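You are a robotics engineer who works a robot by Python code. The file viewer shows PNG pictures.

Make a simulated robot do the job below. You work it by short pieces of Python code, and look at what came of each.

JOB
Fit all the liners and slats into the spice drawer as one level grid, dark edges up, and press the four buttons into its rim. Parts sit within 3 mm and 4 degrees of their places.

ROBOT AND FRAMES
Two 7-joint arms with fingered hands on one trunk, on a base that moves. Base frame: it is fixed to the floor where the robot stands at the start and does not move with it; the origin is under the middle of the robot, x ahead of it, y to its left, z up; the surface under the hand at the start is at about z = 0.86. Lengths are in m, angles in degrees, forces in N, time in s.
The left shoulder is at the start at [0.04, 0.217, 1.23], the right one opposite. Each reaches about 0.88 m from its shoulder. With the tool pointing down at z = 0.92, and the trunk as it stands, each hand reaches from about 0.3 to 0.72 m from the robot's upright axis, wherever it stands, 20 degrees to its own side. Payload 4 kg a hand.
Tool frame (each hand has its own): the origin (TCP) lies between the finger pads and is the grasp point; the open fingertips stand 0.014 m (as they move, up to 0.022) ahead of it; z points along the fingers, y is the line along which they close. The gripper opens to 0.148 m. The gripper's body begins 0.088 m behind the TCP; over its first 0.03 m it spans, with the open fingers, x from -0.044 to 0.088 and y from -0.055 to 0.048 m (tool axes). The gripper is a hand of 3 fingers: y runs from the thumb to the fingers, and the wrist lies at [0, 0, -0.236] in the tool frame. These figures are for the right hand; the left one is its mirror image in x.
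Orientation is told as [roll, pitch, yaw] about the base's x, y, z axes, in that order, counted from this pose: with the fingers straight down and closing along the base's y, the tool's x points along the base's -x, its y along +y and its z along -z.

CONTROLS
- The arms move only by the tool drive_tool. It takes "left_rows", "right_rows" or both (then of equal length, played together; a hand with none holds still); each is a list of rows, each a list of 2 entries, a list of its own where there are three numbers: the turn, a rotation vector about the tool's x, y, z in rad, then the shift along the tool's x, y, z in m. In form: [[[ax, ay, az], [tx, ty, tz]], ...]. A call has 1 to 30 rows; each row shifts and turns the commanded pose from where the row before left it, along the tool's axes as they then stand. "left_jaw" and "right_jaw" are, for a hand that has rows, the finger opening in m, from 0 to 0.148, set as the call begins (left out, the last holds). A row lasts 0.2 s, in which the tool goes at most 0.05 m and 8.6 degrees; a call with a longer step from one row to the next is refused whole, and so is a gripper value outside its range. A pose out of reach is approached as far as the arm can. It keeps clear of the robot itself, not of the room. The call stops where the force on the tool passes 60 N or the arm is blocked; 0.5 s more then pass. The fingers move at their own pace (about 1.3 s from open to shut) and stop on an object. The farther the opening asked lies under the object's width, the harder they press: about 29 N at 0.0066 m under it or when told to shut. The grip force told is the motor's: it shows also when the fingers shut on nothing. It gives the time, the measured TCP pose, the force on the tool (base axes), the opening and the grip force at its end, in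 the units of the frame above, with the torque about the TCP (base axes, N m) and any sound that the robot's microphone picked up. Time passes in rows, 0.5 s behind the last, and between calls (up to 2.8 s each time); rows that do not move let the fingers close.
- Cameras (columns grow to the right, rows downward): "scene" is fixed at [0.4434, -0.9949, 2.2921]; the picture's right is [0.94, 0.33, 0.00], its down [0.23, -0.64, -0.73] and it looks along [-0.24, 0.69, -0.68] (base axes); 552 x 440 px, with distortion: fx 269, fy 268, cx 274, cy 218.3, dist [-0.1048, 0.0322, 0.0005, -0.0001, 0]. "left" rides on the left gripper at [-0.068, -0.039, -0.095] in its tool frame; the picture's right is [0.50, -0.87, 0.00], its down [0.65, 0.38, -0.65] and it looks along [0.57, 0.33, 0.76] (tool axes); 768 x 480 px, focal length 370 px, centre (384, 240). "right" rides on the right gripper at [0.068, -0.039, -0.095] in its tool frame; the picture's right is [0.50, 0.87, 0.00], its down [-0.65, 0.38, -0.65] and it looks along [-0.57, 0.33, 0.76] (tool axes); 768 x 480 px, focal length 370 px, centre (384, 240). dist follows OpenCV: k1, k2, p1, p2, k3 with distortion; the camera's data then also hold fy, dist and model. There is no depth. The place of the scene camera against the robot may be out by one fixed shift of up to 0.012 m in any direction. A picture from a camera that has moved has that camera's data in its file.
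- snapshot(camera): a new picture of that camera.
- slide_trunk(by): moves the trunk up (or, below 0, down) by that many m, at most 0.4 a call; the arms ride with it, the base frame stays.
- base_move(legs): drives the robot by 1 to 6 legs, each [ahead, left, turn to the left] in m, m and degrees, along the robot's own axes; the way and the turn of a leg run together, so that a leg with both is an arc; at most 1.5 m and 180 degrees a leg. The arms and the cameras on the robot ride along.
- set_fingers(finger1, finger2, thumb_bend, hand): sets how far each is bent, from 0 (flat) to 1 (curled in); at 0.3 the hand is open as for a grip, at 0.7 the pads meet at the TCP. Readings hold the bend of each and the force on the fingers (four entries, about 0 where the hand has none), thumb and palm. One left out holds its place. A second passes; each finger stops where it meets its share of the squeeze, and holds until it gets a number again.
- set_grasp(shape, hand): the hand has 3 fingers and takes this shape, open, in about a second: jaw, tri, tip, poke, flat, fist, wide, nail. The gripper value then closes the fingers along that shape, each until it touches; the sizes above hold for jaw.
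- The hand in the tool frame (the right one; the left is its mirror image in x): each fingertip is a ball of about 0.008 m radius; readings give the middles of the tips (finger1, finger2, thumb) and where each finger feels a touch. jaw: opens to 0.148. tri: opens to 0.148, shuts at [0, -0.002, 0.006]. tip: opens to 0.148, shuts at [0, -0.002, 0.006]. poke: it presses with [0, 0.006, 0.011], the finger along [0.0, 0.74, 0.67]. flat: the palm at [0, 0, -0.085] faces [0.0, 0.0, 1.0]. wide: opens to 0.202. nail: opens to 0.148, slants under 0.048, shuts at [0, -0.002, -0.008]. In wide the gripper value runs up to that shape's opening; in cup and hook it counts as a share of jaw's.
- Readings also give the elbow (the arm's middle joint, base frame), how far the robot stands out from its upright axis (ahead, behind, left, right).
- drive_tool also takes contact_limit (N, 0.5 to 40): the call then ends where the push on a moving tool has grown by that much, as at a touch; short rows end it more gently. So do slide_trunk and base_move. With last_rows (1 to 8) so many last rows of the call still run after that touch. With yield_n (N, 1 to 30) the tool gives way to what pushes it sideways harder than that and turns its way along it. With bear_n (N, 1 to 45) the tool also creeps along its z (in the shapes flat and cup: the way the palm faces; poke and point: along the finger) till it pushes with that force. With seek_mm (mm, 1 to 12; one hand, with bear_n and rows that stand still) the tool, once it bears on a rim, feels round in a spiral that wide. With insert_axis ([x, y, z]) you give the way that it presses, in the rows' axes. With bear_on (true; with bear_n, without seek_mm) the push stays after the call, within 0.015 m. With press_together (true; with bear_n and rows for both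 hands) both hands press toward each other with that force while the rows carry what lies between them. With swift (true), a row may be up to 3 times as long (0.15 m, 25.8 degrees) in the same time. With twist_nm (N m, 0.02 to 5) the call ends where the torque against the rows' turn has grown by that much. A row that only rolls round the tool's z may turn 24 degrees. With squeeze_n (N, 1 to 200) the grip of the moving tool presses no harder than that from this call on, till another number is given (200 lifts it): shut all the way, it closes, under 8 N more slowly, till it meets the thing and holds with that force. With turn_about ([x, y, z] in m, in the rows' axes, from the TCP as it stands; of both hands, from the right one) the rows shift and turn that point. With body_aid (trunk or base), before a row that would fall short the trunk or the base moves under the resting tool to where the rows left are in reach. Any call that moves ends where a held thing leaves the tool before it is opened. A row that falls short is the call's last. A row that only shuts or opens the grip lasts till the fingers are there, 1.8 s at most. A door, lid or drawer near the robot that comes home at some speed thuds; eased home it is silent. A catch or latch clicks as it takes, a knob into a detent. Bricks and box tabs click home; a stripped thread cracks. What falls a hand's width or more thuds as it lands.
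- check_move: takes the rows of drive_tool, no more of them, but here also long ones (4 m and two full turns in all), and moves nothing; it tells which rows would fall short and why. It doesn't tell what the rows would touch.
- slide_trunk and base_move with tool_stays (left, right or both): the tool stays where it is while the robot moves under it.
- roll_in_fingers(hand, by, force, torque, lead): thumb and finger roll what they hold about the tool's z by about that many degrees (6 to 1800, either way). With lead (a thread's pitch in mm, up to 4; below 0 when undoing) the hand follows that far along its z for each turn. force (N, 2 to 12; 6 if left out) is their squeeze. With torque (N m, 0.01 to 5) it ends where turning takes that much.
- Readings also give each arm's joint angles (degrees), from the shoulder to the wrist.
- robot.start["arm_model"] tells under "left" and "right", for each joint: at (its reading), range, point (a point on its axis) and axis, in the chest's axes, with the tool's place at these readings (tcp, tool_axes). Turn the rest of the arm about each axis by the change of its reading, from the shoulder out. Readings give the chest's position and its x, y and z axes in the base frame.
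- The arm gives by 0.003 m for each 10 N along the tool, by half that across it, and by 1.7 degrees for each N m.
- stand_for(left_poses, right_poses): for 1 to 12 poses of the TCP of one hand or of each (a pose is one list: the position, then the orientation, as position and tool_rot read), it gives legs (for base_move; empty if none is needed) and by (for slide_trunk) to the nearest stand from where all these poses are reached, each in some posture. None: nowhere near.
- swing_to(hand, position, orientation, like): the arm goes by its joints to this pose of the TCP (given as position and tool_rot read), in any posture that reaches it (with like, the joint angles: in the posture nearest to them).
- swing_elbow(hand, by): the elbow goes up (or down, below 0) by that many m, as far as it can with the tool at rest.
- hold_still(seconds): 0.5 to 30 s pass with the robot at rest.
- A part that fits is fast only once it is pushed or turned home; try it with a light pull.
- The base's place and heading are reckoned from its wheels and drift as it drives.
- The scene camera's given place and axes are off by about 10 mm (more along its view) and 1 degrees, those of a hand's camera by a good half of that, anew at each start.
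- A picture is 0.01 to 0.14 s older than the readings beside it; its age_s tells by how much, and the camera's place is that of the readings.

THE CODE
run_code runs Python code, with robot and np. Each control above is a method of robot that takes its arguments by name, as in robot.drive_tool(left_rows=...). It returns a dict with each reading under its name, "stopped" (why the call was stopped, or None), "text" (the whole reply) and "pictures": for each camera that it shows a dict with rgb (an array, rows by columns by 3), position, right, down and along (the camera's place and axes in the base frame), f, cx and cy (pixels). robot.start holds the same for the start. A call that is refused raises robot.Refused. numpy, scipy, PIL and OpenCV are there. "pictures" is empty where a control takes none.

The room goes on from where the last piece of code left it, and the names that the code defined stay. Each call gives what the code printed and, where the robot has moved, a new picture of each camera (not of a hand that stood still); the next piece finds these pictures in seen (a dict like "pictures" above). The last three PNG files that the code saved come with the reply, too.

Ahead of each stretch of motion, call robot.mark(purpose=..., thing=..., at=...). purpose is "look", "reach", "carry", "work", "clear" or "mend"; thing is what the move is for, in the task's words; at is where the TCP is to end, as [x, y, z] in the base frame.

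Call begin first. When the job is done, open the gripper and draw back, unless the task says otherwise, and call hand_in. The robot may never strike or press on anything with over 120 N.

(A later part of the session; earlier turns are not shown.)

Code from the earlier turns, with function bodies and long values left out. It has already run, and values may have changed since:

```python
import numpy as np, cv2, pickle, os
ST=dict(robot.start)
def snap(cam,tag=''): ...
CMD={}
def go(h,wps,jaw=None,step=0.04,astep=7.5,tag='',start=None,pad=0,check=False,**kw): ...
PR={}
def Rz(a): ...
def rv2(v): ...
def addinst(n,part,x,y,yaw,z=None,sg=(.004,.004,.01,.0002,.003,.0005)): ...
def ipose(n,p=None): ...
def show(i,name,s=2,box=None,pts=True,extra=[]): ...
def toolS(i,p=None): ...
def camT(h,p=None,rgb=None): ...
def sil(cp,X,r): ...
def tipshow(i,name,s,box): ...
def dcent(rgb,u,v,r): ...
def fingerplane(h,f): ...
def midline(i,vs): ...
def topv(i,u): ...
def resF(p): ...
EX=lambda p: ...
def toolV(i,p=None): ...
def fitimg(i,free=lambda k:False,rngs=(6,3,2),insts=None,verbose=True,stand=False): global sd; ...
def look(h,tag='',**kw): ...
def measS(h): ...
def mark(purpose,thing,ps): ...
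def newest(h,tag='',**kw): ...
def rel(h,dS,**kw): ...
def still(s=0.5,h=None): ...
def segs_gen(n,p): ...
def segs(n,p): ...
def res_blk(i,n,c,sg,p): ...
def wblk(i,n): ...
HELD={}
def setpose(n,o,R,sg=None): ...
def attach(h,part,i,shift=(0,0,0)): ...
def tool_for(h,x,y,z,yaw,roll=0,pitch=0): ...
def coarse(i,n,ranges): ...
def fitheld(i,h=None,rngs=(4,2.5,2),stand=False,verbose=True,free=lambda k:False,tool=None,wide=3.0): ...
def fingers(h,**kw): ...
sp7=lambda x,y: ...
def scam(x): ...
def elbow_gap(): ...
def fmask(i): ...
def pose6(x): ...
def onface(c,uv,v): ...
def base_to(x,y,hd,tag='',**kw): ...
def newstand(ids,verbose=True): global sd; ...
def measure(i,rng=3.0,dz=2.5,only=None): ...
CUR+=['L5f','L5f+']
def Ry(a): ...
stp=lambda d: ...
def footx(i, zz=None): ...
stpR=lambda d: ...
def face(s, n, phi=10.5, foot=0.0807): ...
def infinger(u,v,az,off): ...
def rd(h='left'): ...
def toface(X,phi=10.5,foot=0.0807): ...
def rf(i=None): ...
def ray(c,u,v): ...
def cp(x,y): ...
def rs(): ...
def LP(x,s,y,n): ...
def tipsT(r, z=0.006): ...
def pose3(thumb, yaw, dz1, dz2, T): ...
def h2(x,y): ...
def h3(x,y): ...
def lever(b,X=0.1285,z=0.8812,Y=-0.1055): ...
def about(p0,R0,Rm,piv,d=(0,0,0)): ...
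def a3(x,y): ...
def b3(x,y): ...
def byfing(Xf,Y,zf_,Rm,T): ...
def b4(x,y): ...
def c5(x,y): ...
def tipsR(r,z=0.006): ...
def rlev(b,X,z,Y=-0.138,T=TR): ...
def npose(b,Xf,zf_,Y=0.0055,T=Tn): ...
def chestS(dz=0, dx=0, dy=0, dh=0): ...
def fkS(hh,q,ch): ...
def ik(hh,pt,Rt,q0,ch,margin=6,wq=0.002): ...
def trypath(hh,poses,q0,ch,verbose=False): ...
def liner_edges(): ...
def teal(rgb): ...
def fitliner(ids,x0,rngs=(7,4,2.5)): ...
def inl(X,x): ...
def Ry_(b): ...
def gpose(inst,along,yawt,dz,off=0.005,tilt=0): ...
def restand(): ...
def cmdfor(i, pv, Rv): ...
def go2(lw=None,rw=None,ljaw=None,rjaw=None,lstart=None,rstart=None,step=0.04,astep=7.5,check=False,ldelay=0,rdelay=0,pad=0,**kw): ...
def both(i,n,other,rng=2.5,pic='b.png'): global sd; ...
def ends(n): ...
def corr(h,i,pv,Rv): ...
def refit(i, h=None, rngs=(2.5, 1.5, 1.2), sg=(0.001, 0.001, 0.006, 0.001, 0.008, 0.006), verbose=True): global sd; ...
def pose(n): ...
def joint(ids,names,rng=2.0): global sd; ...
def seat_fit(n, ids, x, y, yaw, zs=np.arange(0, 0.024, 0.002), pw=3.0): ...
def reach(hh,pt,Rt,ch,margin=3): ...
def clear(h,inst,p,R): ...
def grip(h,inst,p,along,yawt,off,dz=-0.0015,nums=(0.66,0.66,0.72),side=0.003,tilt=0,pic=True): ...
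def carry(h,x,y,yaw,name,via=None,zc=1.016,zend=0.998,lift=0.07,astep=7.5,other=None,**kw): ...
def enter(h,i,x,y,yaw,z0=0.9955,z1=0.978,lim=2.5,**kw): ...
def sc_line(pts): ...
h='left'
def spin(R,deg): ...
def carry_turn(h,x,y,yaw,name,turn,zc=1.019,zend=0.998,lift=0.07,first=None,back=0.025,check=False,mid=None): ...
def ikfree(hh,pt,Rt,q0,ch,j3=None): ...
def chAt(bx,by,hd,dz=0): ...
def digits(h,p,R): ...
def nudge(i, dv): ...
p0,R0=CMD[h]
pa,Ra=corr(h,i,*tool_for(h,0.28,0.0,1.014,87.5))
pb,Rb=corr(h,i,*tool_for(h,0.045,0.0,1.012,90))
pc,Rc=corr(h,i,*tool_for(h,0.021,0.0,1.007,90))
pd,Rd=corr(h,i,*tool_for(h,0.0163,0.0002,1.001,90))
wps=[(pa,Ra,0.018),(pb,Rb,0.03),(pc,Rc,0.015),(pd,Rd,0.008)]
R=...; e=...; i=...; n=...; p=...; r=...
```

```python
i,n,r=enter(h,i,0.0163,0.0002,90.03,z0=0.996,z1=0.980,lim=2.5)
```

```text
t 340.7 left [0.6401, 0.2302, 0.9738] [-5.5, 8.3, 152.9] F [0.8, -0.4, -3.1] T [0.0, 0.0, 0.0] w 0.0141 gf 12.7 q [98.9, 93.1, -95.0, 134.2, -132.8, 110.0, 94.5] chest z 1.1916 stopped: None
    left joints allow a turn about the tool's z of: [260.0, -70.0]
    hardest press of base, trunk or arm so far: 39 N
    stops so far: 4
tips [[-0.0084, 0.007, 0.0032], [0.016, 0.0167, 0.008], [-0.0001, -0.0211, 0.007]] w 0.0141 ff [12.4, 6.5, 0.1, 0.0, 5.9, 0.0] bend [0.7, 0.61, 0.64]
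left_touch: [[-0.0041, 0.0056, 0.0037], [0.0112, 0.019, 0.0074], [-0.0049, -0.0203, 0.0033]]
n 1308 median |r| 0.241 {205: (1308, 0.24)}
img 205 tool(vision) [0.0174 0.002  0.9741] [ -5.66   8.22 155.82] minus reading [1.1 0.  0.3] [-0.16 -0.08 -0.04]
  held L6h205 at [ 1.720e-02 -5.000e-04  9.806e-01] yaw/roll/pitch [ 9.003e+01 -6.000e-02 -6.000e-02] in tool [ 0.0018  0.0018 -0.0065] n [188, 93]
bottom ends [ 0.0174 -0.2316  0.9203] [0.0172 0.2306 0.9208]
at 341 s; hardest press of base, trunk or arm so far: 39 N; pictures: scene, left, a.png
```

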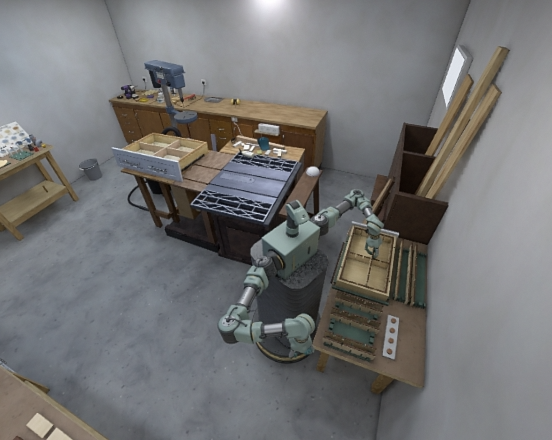

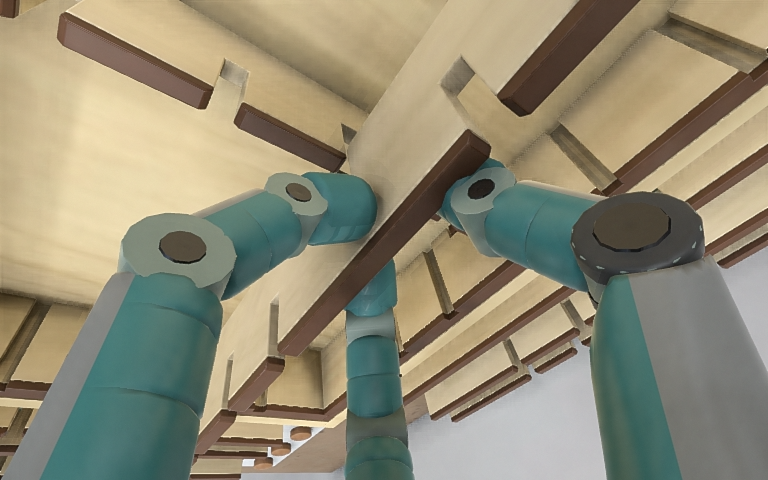

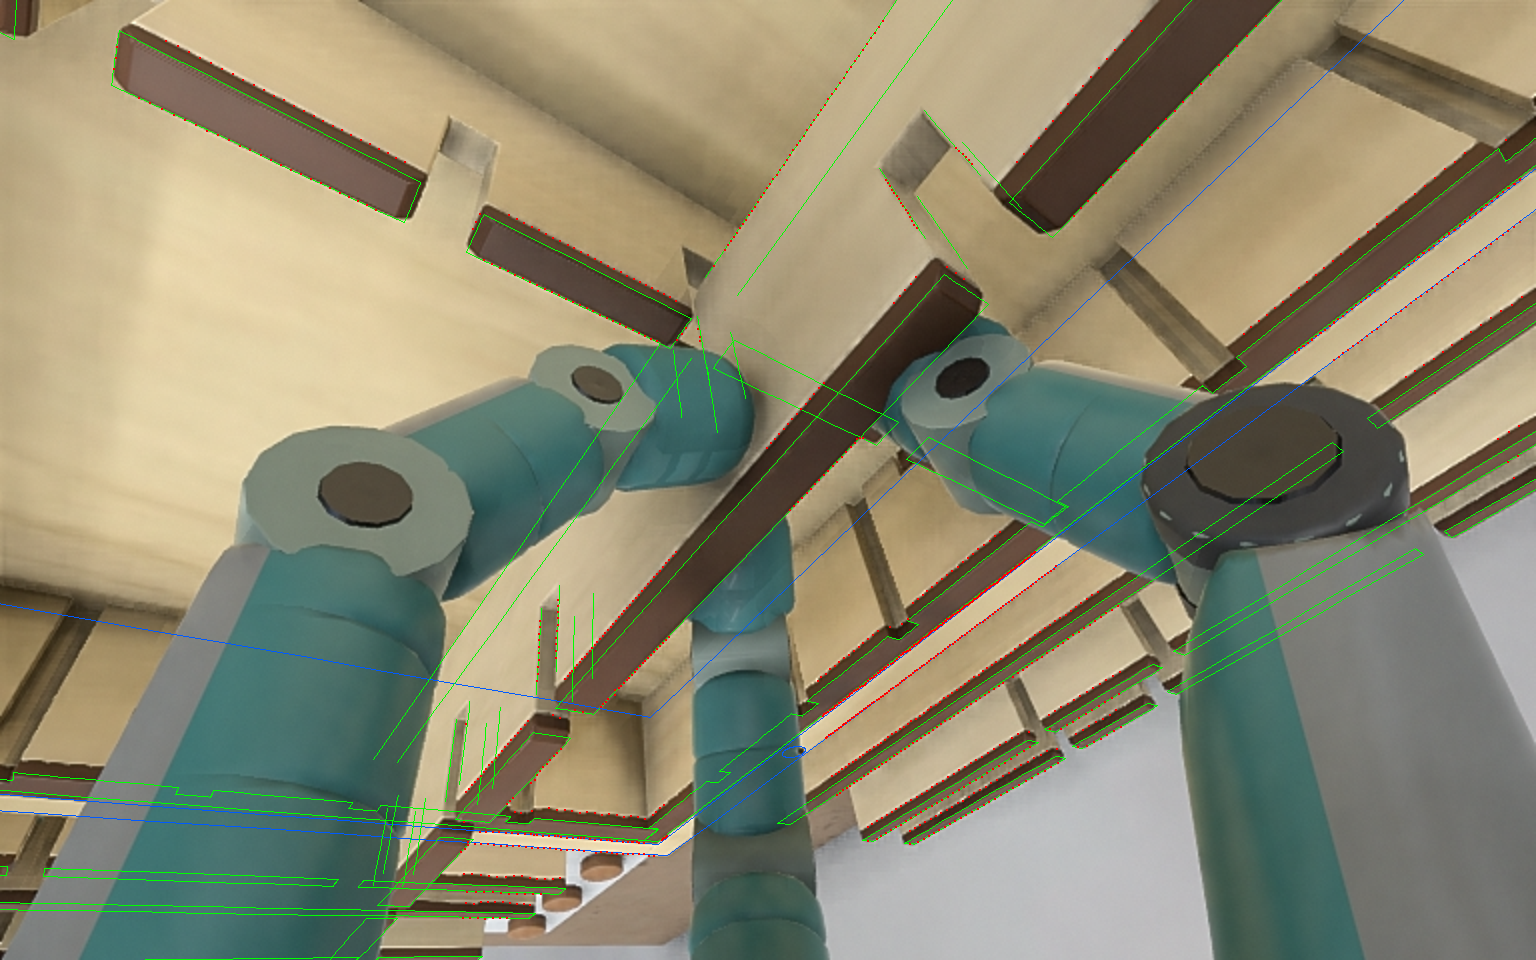

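```python
import inspect
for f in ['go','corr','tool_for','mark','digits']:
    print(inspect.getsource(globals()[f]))
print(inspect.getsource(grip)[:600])
show(205,'a.png',2)
```

```text
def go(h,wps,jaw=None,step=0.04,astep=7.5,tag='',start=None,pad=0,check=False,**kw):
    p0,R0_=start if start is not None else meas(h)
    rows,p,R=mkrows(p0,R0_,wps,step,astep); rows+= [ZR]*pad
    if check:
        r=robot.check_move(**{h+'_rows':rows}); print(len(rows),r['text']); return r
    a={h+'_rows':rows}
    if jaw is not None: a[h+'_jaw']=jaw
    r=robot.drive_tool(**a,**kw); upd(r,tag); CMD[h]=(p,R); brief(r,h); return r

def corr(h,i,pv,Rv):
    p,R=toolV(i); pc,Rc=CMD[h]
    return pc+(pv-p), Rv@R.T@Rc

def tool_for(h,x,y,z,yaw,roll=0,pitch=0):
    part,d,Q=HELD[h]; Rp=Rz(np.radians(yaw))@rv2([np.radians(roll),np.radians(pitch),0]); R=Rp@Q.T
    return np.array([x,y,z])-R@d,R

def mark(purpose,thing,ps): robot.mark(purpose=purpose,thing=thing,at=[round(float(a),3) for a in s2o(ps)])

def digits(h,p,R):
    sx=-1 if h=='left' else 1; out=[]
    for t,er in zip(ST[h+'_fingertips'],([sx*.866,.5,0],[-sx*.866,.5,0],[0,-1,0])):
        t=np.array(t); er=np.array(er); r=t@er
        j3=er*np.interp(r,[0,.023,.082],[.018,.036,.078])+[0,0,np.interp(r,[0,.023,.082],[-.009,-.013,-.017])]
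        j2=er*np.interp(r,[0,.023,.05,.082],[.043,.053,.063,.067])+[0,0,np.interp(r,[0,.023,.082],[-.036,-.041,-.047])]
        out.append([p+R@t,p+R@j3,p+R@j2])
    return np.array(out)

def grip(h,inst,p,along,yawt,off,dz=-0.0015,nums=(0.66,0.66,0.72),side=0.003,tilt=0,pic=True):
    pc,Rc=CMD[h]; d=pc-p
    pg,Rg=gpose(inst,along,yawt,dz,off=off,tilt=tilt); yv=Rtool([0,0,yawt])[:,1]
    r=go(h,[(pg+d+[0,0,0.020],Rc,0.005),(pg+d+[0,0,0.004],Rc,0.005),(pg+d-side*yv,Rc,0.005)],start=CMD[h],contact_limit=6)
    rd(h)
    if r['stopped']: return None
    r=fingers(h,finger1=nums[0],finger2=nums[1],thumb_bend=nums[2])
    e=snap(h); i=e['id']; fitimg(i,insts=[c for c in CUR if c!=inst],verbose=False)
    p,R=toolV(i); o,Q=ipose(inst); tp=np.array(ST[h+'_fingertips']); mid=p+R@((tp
at 341 s; hardest press of base, trunk or arm so far: 39 N; pictures: a.png
```

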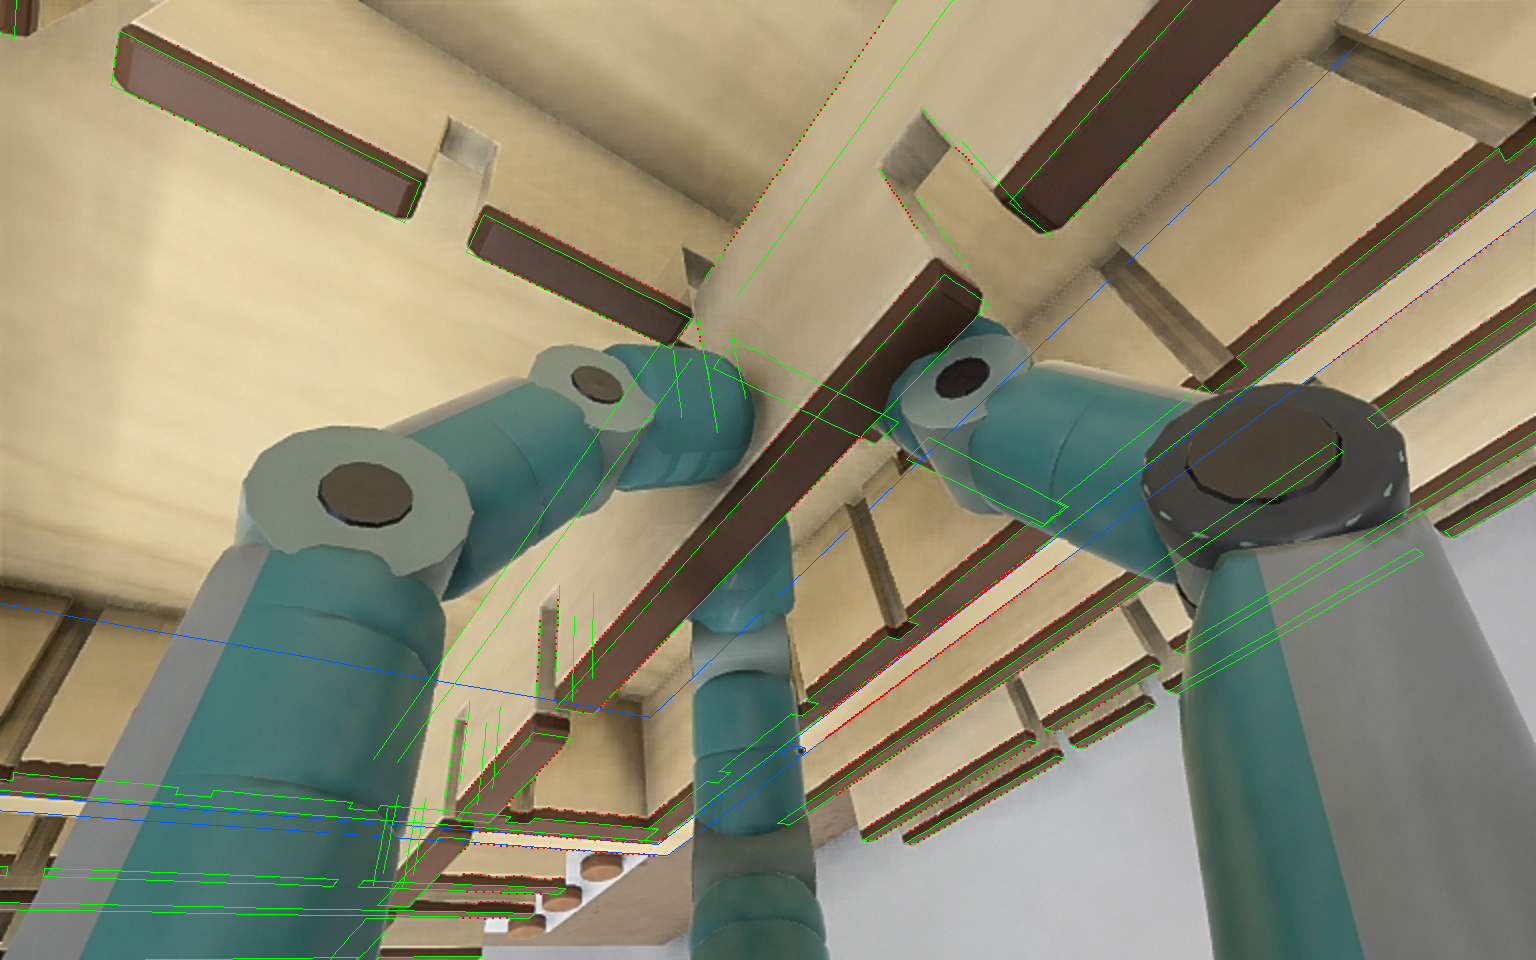

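```python
for z in (0.956,0.954,0.952):
    pv,Rv=tool_for(h,0.0163,0.0002,z,90.03)
    print(z,np.round(pv,4)); print(np.round(digits(h,pv,Rv)[:,0],4))
print(ST['left_fingertips'],ST['left_bend'])
print(np.round(ipose('G4')[0],4))
```

```text
0.956 [0.0164 0.0027 0.9495]
[[ 6.600e-03 -2.000e-04  9.445e-01]
 [ 2.560e-02 -1.880e-02  9.423e-01]
 [ 2.590e-02  2.230e-02  9.446e-01]]
0.954 [0.0164 0.0027 0.9475]
[[ 6.600e-03 -2.000e-04  9.425e-01]
 [ 2.560e-02 -1.880e-02  9.403e-01]
 [ 2.590e-02  2.230e-02  9.426e-01]]
0.952 [0.0164 0.0027 0.9455]
[[ 6.600e-03 -2.000e-04  9.405e-01]
 [ 2.560e-02 -1.880e-02  9.383e-01]
 [ 2.590e-02  2.230e-02  9.406e-01]]
[[-0.0084, 0.007, 0.0032], [0.016, 0.0167, 0.008], [-0.0001, -0.0211, 0.007]] [0.7, 0.61, 0.64]
[ 7.000e-04 -7.800e-03  9.308e-01]
at 341 s; hardest press of base, trunk or arm so far: 39 N; pictures: none, as the robot has not moved
```

```python
pa,Ra=corr(h,i,*tool_for(h,0.0163,0.0002,0.9545,90.03))
p0,R0=CMD[h]
mark('carry','long slat',tool_for(h,0.0163,0.0002,0.9545,90.03)[0])
a=pa.copy(); a[2]=p0[2]-0.012
r=go(h,[(a,Ra,0.004),(pa,Ra,0.003)],start=CMD[h],contact_limit=6)
rd(h); e=snap(h); i=e['id']; n=refit(i); ends(n); show(i,'a.png',2)
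```

```text
t 343.1 left [0.6388, 0.2287, 0.9472] [-5.7, 8.2, 153.1] F [0.7, 0.5, -1.3] T [0.01, 0.02, 0.02] w 0.0141 gf 12.5 q [95.6, 93.1, -97.8, 134.4, -134.0, 103.8, 98.4] chest z 1.1916 stopped: None
    left joints allow a turn about the tool's z of: [270.0, -70.0]
    hardest press of base, trunk or arm so far: 39 N
    stops so far: 4
tips [[-0.008, 0.0051, 0.0029], [0.016, 0.0167, 0.008], [-0.0001, -0.0211, 0.007]] w 0.0141 ff [12.4, 6.4, 0.0, 0.0, 5.9, 0.0] bend [0.7, 0.62, 0.64]
left_touch: [[-0.0038, 0.0048, 0.0037], [0.0112, 0.0193, 0.007], [-0.0055, -0.0193, 0.0036]]
n 1039 median |r| 0.264 {206: (1039, 0.26)}
img 206 tool(vision) [1.62e-02 5.00e-04 9.48e-01] [ -5.76   8.16 155.97] minus reading [1.1 0.1 0.8] [-0.06 -0.04 -0.09]
  held L6h206 at [ 0.0158 -0.0017  0.9546] yaw/roll/pitch [ 9.025e+01  1.000e-02 -3.700e-01] in tool [ 0.0014  0.0016 -0.0067] n [177, 41]
bottom ends [ 0.0168 -0.2324  0.8931] [0.0148 0.2298 0.8961]
at 343 s; hardest press of base, trunk or arm so far: 39 N; pictures: scene, left, a.png
```

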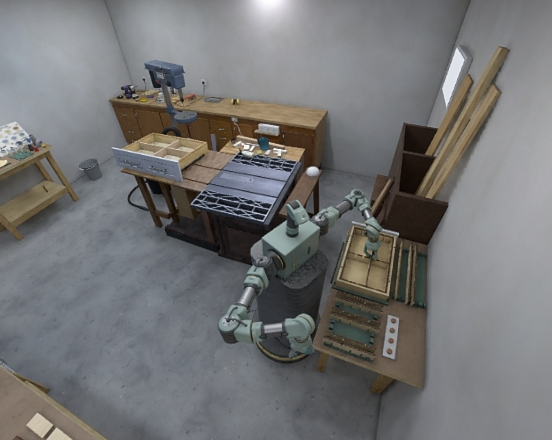

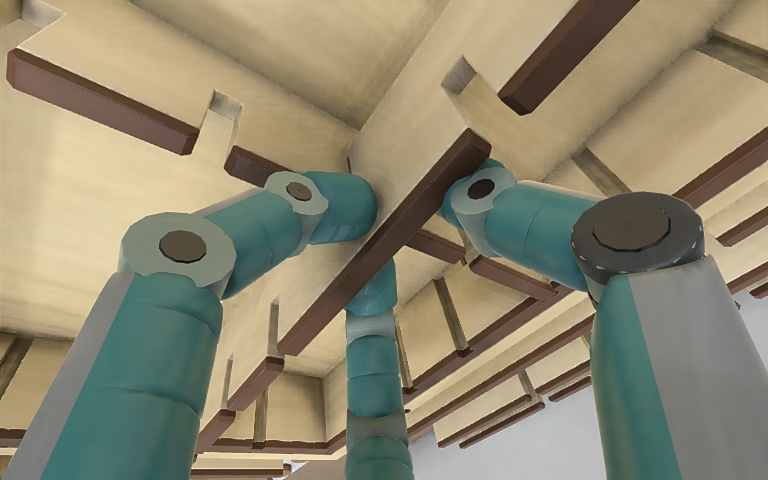

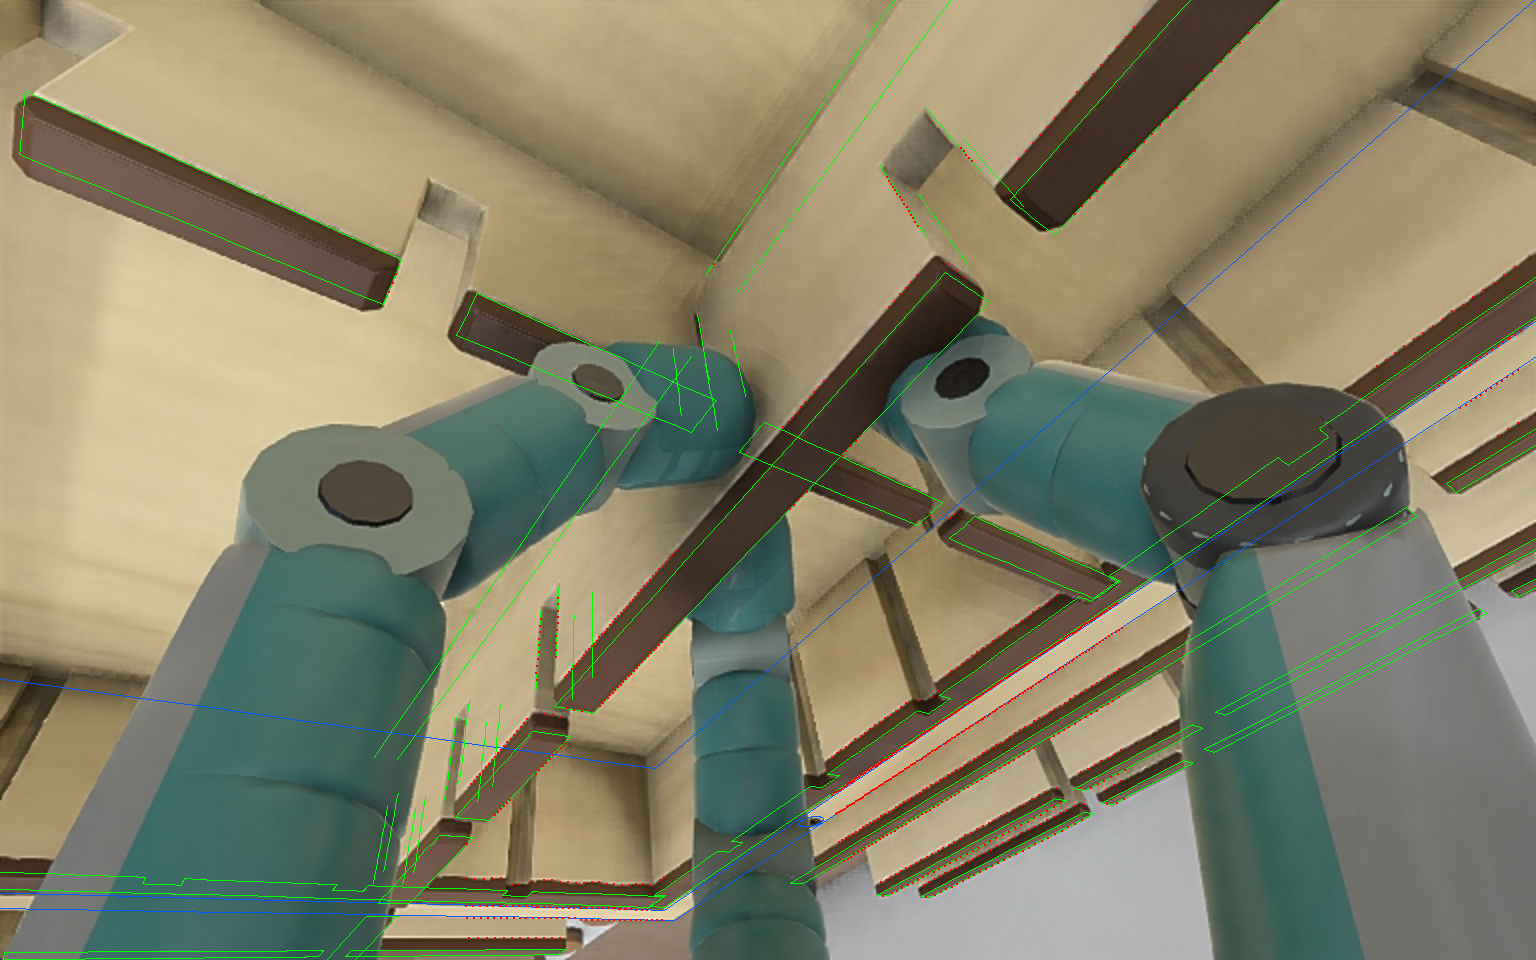

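```python
p0,R0=CMD[h]
mark('clear','long slat',toolV(i)[0]+[0,0,0.035])
r=go(h,[(p0+[0,0,0.001],R0,0.0005),(p0+[0,0,0.004],R0,0.003),(p0+[0,0,0.035],R0,0.016)],start=CMD[h],jaw=0.042,squeeze_n=29)
print(r['text'][-400:])
HELD[h]=None; addinst('G6','L6',0.0163,0,90,z=0.9312); CUR.append('G6')
e=snap(h); i=e['id']; fitimg(i,insts=[c for c in CUR if c!='G6'],rngs=(8,5,3,2))
seat_fit('G6',[i],0.0163,0,90); show(i,'a.png',2)
```

```text
t 345.4 left [0.6388, 0.2297, 0.9833] [-5.7, 8.2, 153.1] F [-0.8, -0.1, -1.0] T [-0.04, 0.01, 0.02] w 0.042 gf 0.0 q [98.4, 93.2, -92.3, 134.4, -132.4, 112.1, 93.3] chest z 1.1916 stopped: None
    left joints allow a turn about the tool's z of: [260.0, -80.0]
    hardest press of base, trunk or arm so far: 39 N
    stops so far: 4
1.2553]
left joints allow a turn about the tool's z of: [260.0, -80.0]
trunk travel left (down, up): [-0.363, 0.143]
robot x, y, heading: [0.1625, -0.0369, -25.8]
stands out: [0.469, 0.276, 0.651, 0.611]
chest position: [0.1643, -0.0362, 1.1916]
chest axes: [[0.901, -0.4338, -0.0029], [0.4338, 0.901, -0.0002], [0.0027, -0.0011, 1.0]]
hardest press of base, trunk or arm so far: 39 N
stops so far: 4
n 1227 median |r| 0.303 {207: (1227, 0.3)}
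img 207 tool(vision) [0.0159 0.0028 0.9827] [ -5.56   8.24 155.8 ] minus reading [ 0.8  1.4 -0.6] [ 0.14  0.04 -0.26]
G6 [0.0176 0.     0.9301] yaw/roll/pitch [ 8.999e+01 -8.000e-02  2.000e-02]
  end heights over flush mm [-1.  -1.2] coarse 0.002 0.002
at 345 s; hardest press of base, trunk or arm so far: 39 N; pictures: scene, left, a.png
```

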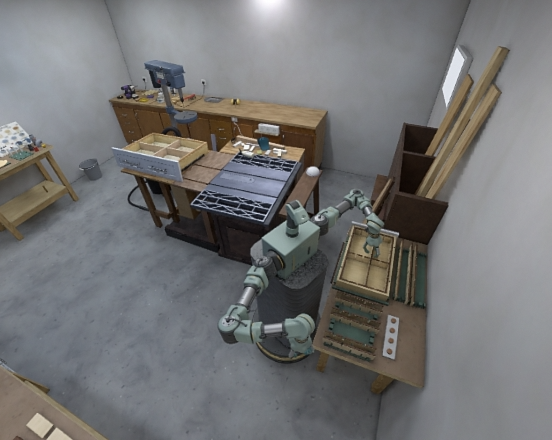

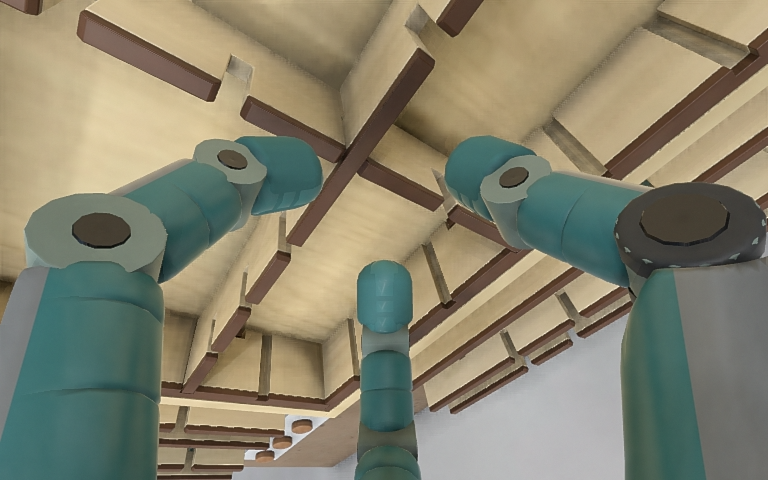

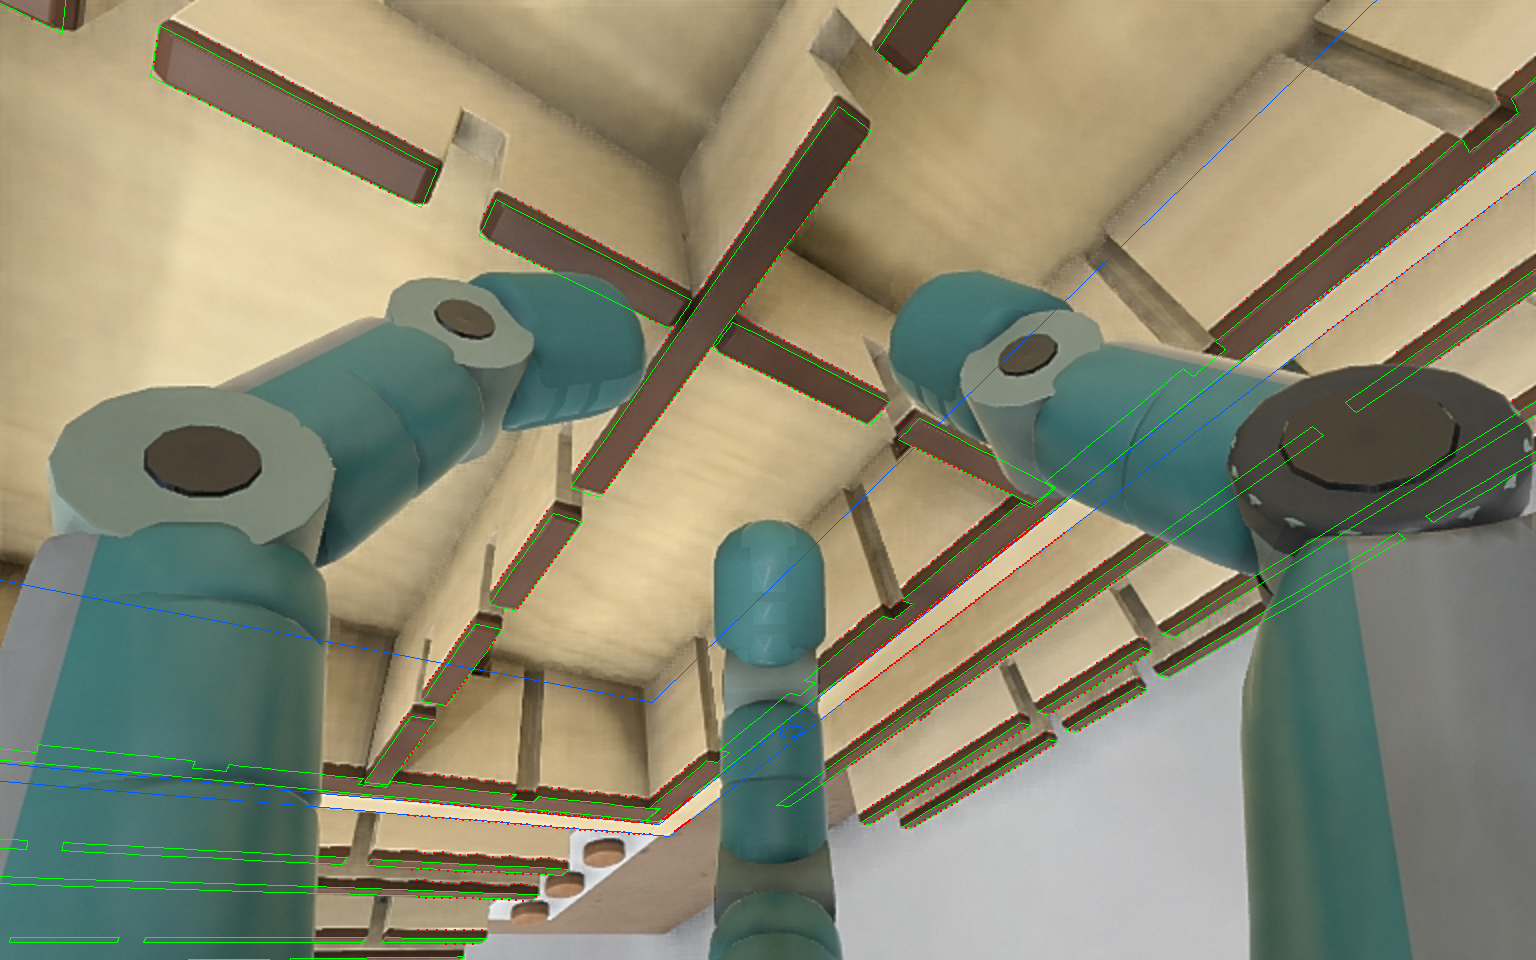

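```python
for q in ('S1','S2','S5','S6','S8','S9','L1','L3','L4'): print(q,np.round(ipose(q)[0],4),np.round(np.degrees(PR[q+'.yaw']),2))
def approach(h,inst,along,yawt,off=0.0045,hz=0.033,zc=0.995,turn=None,check=False,name='slat',jaw=0.021,step=0.045,**kw):
    p0,R0=CMD[h]; pg,Rg=gpose(inst,along,yawt,hz,off=off)
    u=pg-p0; u[2]=0; D=np.linalg.norm(u); u/=D
    a=p0+u*0.02; a[2]=max(zc,p0[2])
    b=pg-u*0.035; b[2]=max(zc-0.012,pg[2]+0.02)
    if turn is None:
        wps=[(a,R0,0.03),(b,Rg,step),(pg-u*0.006+[0,0,0.008],Rg,0.03),(pg,Rg,0.012)]
    else:
        m=(a+b)/2
        wps=[(a,R0,0.03),(m,spin(Rg,-turn/2),step),(b,Rg,step),(pg-u*0.006+[0,0,0.008],Rg,0.03),(pg,Rg,0.012)]
    if check: return go(h,wps,start=(p0,R0),astep=8.5,check=True)
    mark('reach',name,pg-[0,0,hz])
    return go(h,wps,start=(p0,R0),astep=8.5,jaw=jaw,**kw)
r=approach('left','S2',-0.0088,0,check=True)
```

```text
S1 [ 1.000e-04 -6.077e-01  9.248e-01] 0.02
S2 [ 0.     -0.5717  0.925 ] -0.05
S5 [ 1.000e-04 -4.636e-01  9.248e-01] 179.96
S6 [-1.000e-04 -4.276e-01  9.249e-01] -0.03
S8 [ 1.000e-04 -3.555e-01  9.249e-01] -0.01
S9 [ 1.000e-04 -3.196e-01  9.249e-01] 179.91
L1 [0.1991 0.0086 0.925 ] 89.98
L3 [ 2.618e-01 -7.000e-04  9.250e-01] -90.02
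L4 [ 2.931e-01 -3.000e-04  9.247e-01] 89.98
23 every row is in reach
left fingertips at the last pose, as now bent (base frame): [[0.613, -0.327, 0.95], [0.563, -0.324, 0.95], [0.586, -0.369, 0.95]]
at 345 s; hardest press of base, trunk or arm so far: 39 N; pictures: scene
```

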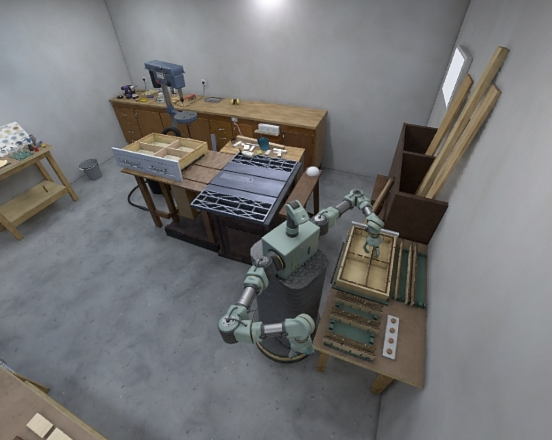

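```python
h='left'
r=approach(h,'S2',-0.002,0,name='short slat')
i,p,R=look(h,rngs=(10,6,3,2)); clear(h,'S2',p,R); show(i,'a.png',2)
```

```text
t 351.2 left [0.5931, -0.3414, 0.9562] [0.0, -0.3, -2.8] F [-0.4, 0.1, -0.6] T [0.0, 0.01, 0.01] w 0.0213 gf 0.0 q [99.4, -4.0, -104.7, 69.5, -104.5, 94.6, -24.5] chest z 1.1873 stopped: None
    left joints allow a turn about the tool's z of: [140.0, -220.0]
    hardest press of base, trunk or arm so far: 39 N
    stops so far: 4
n 497 median |r| 0.153 {208: (497, 0.15)}
img 208 tool(vision) [-0.0015 -0.5703  0.9562] [ 0.02 -0.28  0.18] minus reading [-0.4  1.  -0. ] [0.02 0.02 0.02]
  tip along 14.1  gap -1.4  height 25.4
  tip along -16.7  gap -1.8  height 26.5
  tip along -2.2  gap 4.6  height 24.5
at 351 s; hardest press of base, trunk or arm so far: 39 N; pictures: scene, left, a.png
```

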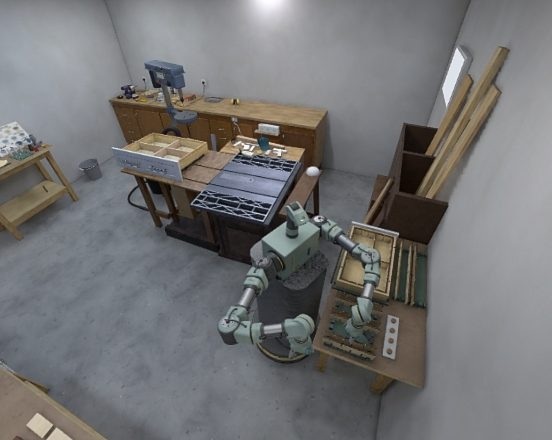

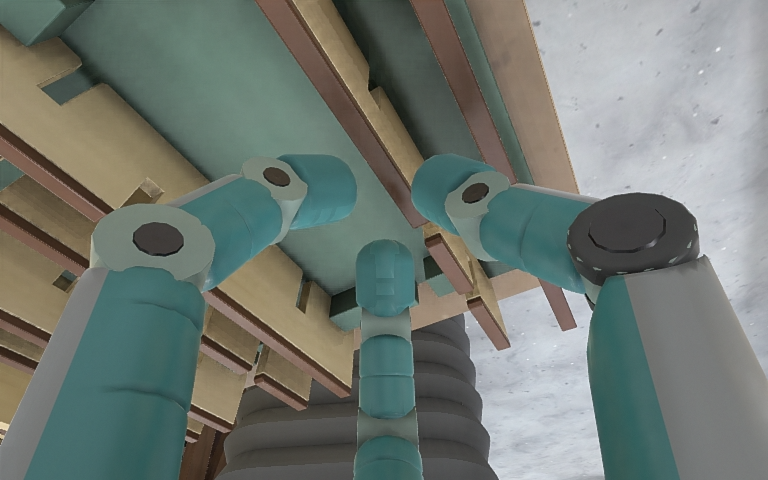

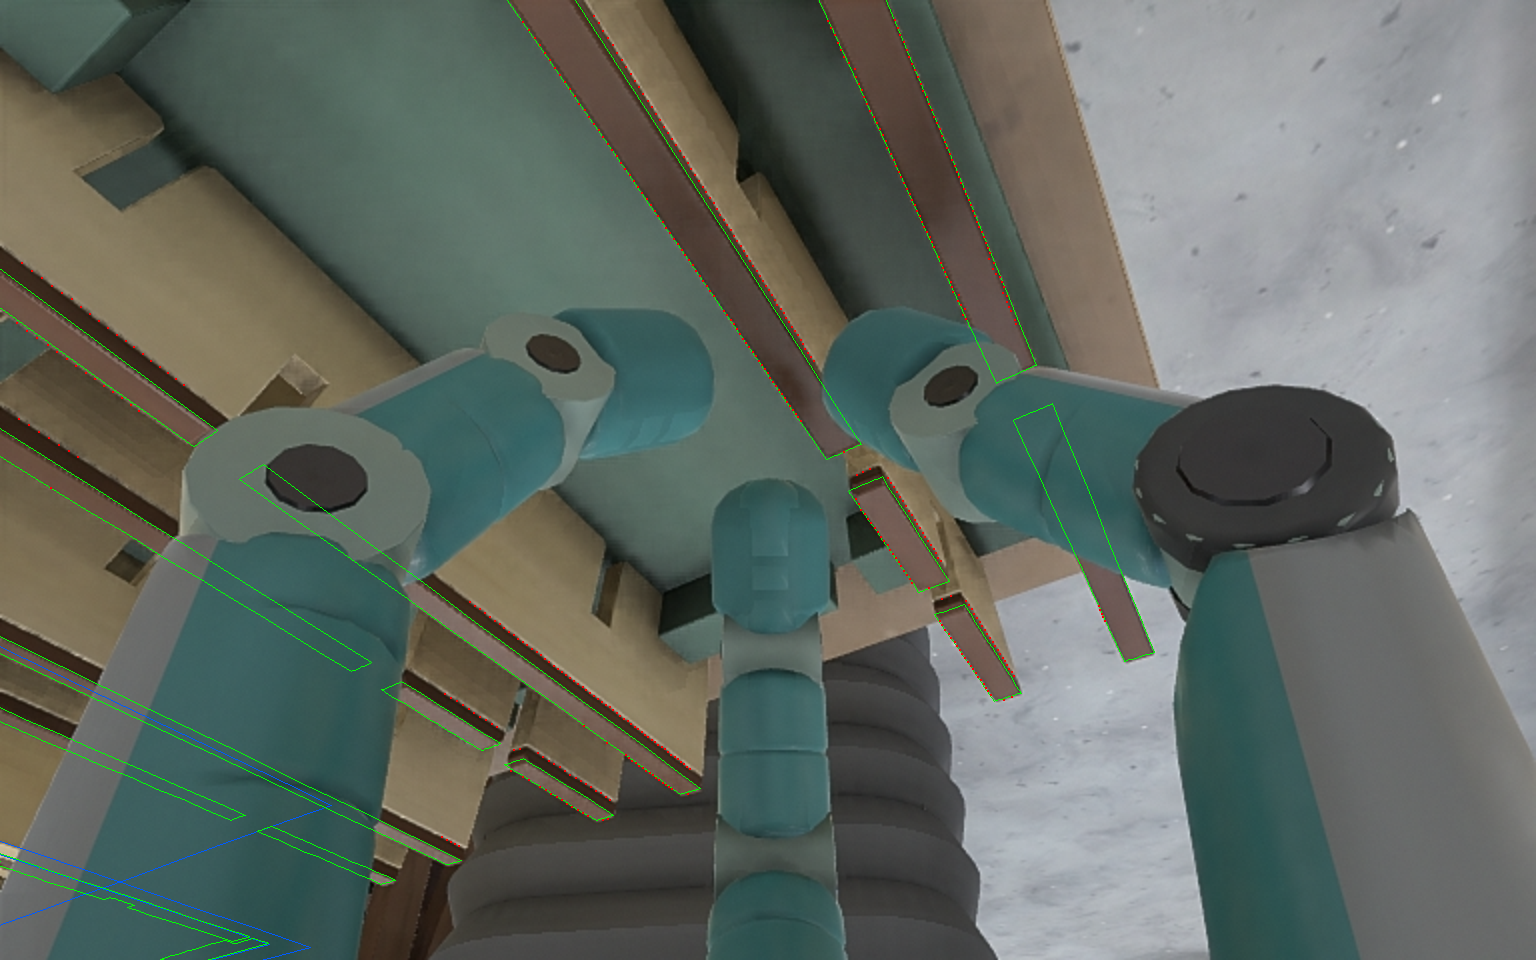

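```python
res=grip(h,'S2',p,-0.002,0,0.0042); print(res)
if res: i,n=res
```

```text
t 353.3 left [0.5939, -0.3427, 0.9242] [0.0, -0.3, -2.8] F [-0.4, -0.2, 0.6] T [-0.01, 0.02, 0.01] w 0.0213 gf 0.1 q [96.2, -4.3, -105.8, 69.4, -106.0, 91.9, -22.8] chest z 1.1873 stopped: None
    left joints allow a turn about the tool's z of: [150.0, -220.0]
    hardest press of base, trunk or arm so far: 39 N
    stops so far: 4
tips [[-0.0156, 0.009, 0.0059], [0.0152, 0.0087, 0.0046], [0.0008, -0.0179, 0.0067]] w 0.0213 ff [0.0, 0.1, 0.1, 0.0, 0.0, 0.1] bend [0.64, 0.64, 0.64]
t 354.6 left [0.5941, -0.3423, 0.9242] [0.0, -0.3, -2.8] F [0.2, -1.1, 1.0] T [-0.01, -0.01, 0.01] w 0.0075 gf 24.2 q [96.2, -4.2, -105.8, 69.5, -106.1, 91.8, -22.7] chest z 1.1873 stopped: None
    hardest press of base, trunk or arm so far: 39 N
    stops so far: 4
   tips [[-0.0145, 0.0099, 0.0064], [0.0141, 0.0103, 0.0071], [0.0002, -0.0063, 0.0054]] ff [11.9, 11.4, 0.0, 0.0, 23.6, 0.0] bend [0.65, 0.65, 0.7] [[-0.014, 0.005, 0.0057], [0.0139, 0.0047, 0.0054], [0.0, -0.0023, 0.0055]]
  coarse 0.61 (array([0. , 0.1]), 0) 0.61 [0. 0.] [0. 0. 0.]
n 486 median |r| 0.145 {209: (486, 0.15)}
img 209 tool(vision) [-0.0027 -0.5702  0.9239] [ 0.01 -0.31  0.16] minus reading [-2.6  1.9 -0.3] [ 0.01 -0.01  0.01]
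  held S2h209 at [-7.000e-04 -5.680e-01  9.241e-01] yaw/roll/pitch [ 0.15 -3.83  0.37] sd [0.33, 0.08, 0.21, 0.07, 0.1, 0.09] in tool [-0.0019  0.0023 -0.0002] n [204, 75]
(209, 'S2h209')
at 355 s; hardest press of base, trunk or arm so far: 39 N; pictures: scene, left, a.png
```

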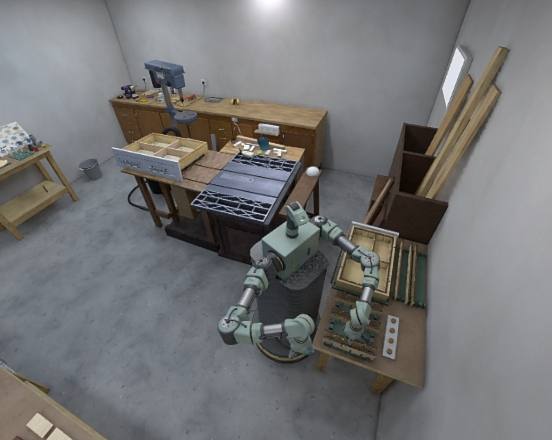

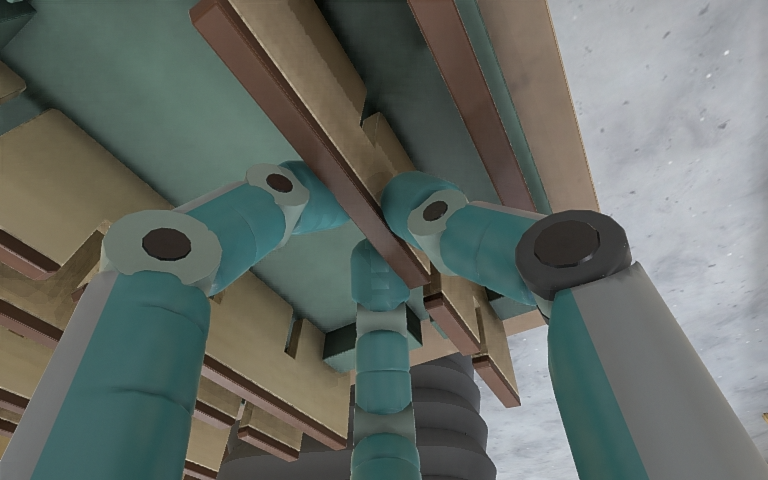

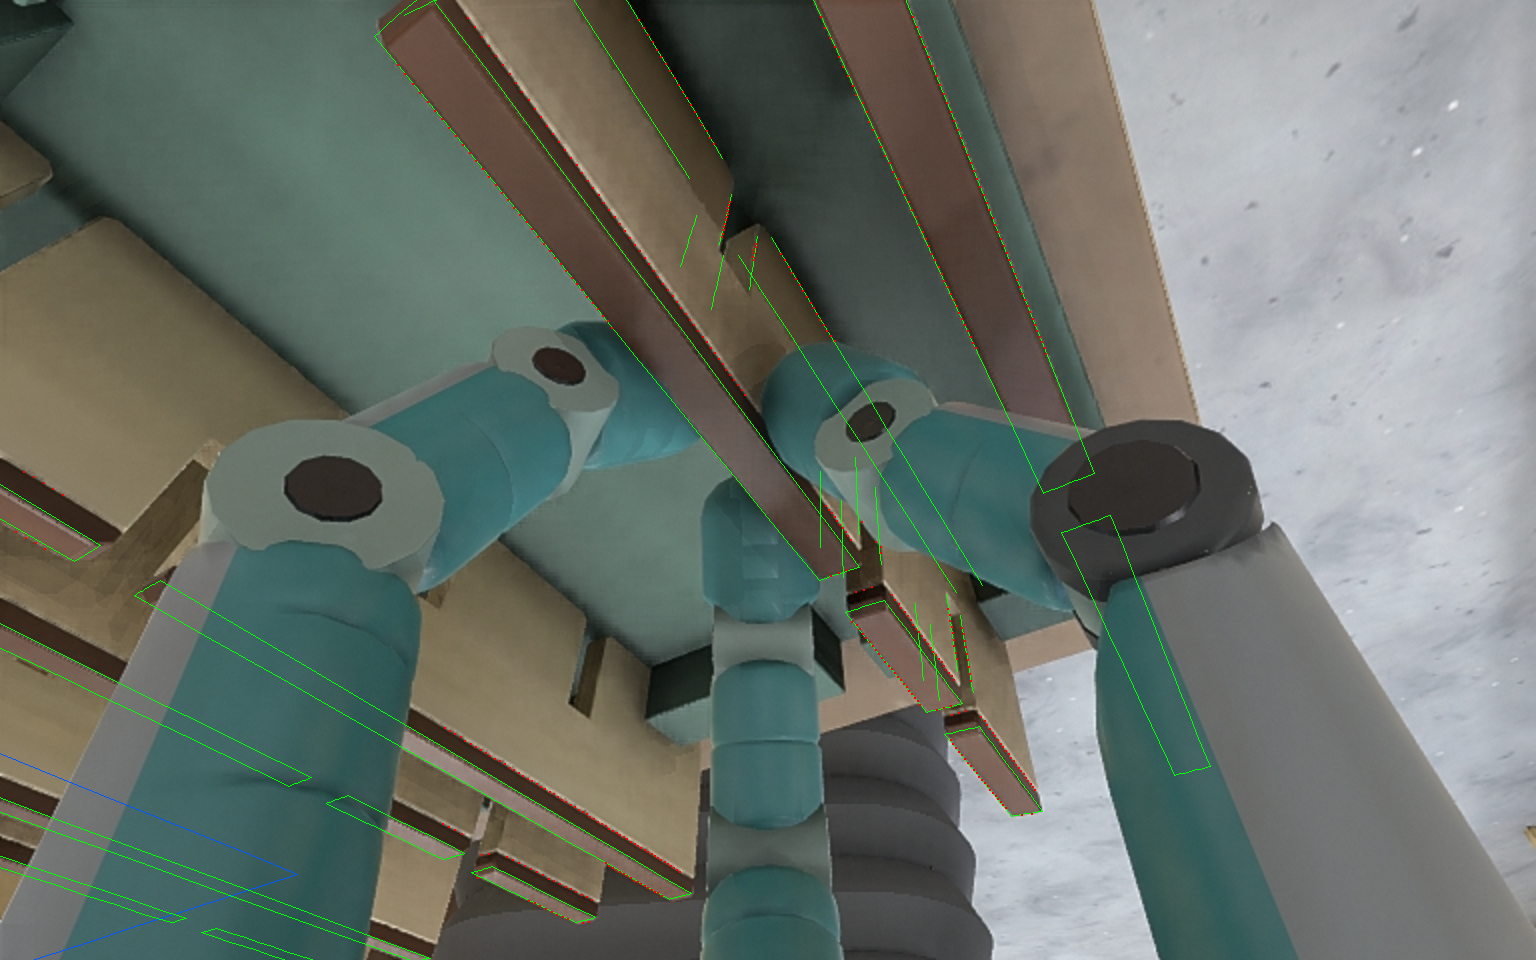

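```python
part,d,Q=HELD[h]; HELD[h]=(part,d,Q@rv2([np.radians(1.9),0,0]))
i,n=carry(h,0.0003,-0.176,0,'short slat')
```

```text
t 359.1 left [0.6123, 0.0461, 0.9974] [1.8, -0.7, -2.9] F [0.7, -0.8, -0.7] T [0.01, 0.01, 0.03] w 0.0079 gf 18.4 q [115.8, 57.2, -112.8, 130.5, -111.2, 99.1, -27.7] chest z 1.1873 stopped: None
    left joints allow a turn about the tool's z of: [150.0, -240.0]
    hardest press of base, trunk or arm so far: 39 N
    stops so far: 4
tips [[-0.0139, 0.0095, 0.0071], [0.0141, 0.0103, 0.0071], [-0.0003, -0.0084, 0.0068]] w 0.0079 ff [9.4, 9.6, 0.1, 0.0, 18.7, 0.1] bend [0.65, 0.65, 0.7]
left_touch: [[-0.0145, 0.0035, 0.0072], [0.0142, 0.0032, 0.0058], [0.0002, -0.004, 0.0059]]
  coarse 0.57 (array([-0.75, -0.2 ]), -0.001) 0.6 [0.2 0.3] [ 0.0004 -0.001  -0.001 ]
n 824 median |r| 0.180 {210: (824, 0.18)}
img 210 tool(vision) [ 1.000e-04 -1.816e-01  9.960e-01] [ 1.75 -0.55  0.02] minus reading [ 2.1  1.7 -1.4] [-0.05  0.15 -0.04]
  held S2h210 at [ 0.0026 -0.1806  0.9964] yaw/roll/pitch [-0.49 -0.65  0.38] sd [0.16, 0.11, 0.21, 0.06, 0.08, 0.13] in tool [-0.0024  0.001  -0.0003] n [165, 81]
bottom ends [-0.1295 -0.1801  0.9372] [ 0.1338 -0.1824  0.9355]
at 359 s; hardest press of base, trunk or arm so far: 39 N; pictures: scene, left, a.png
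```

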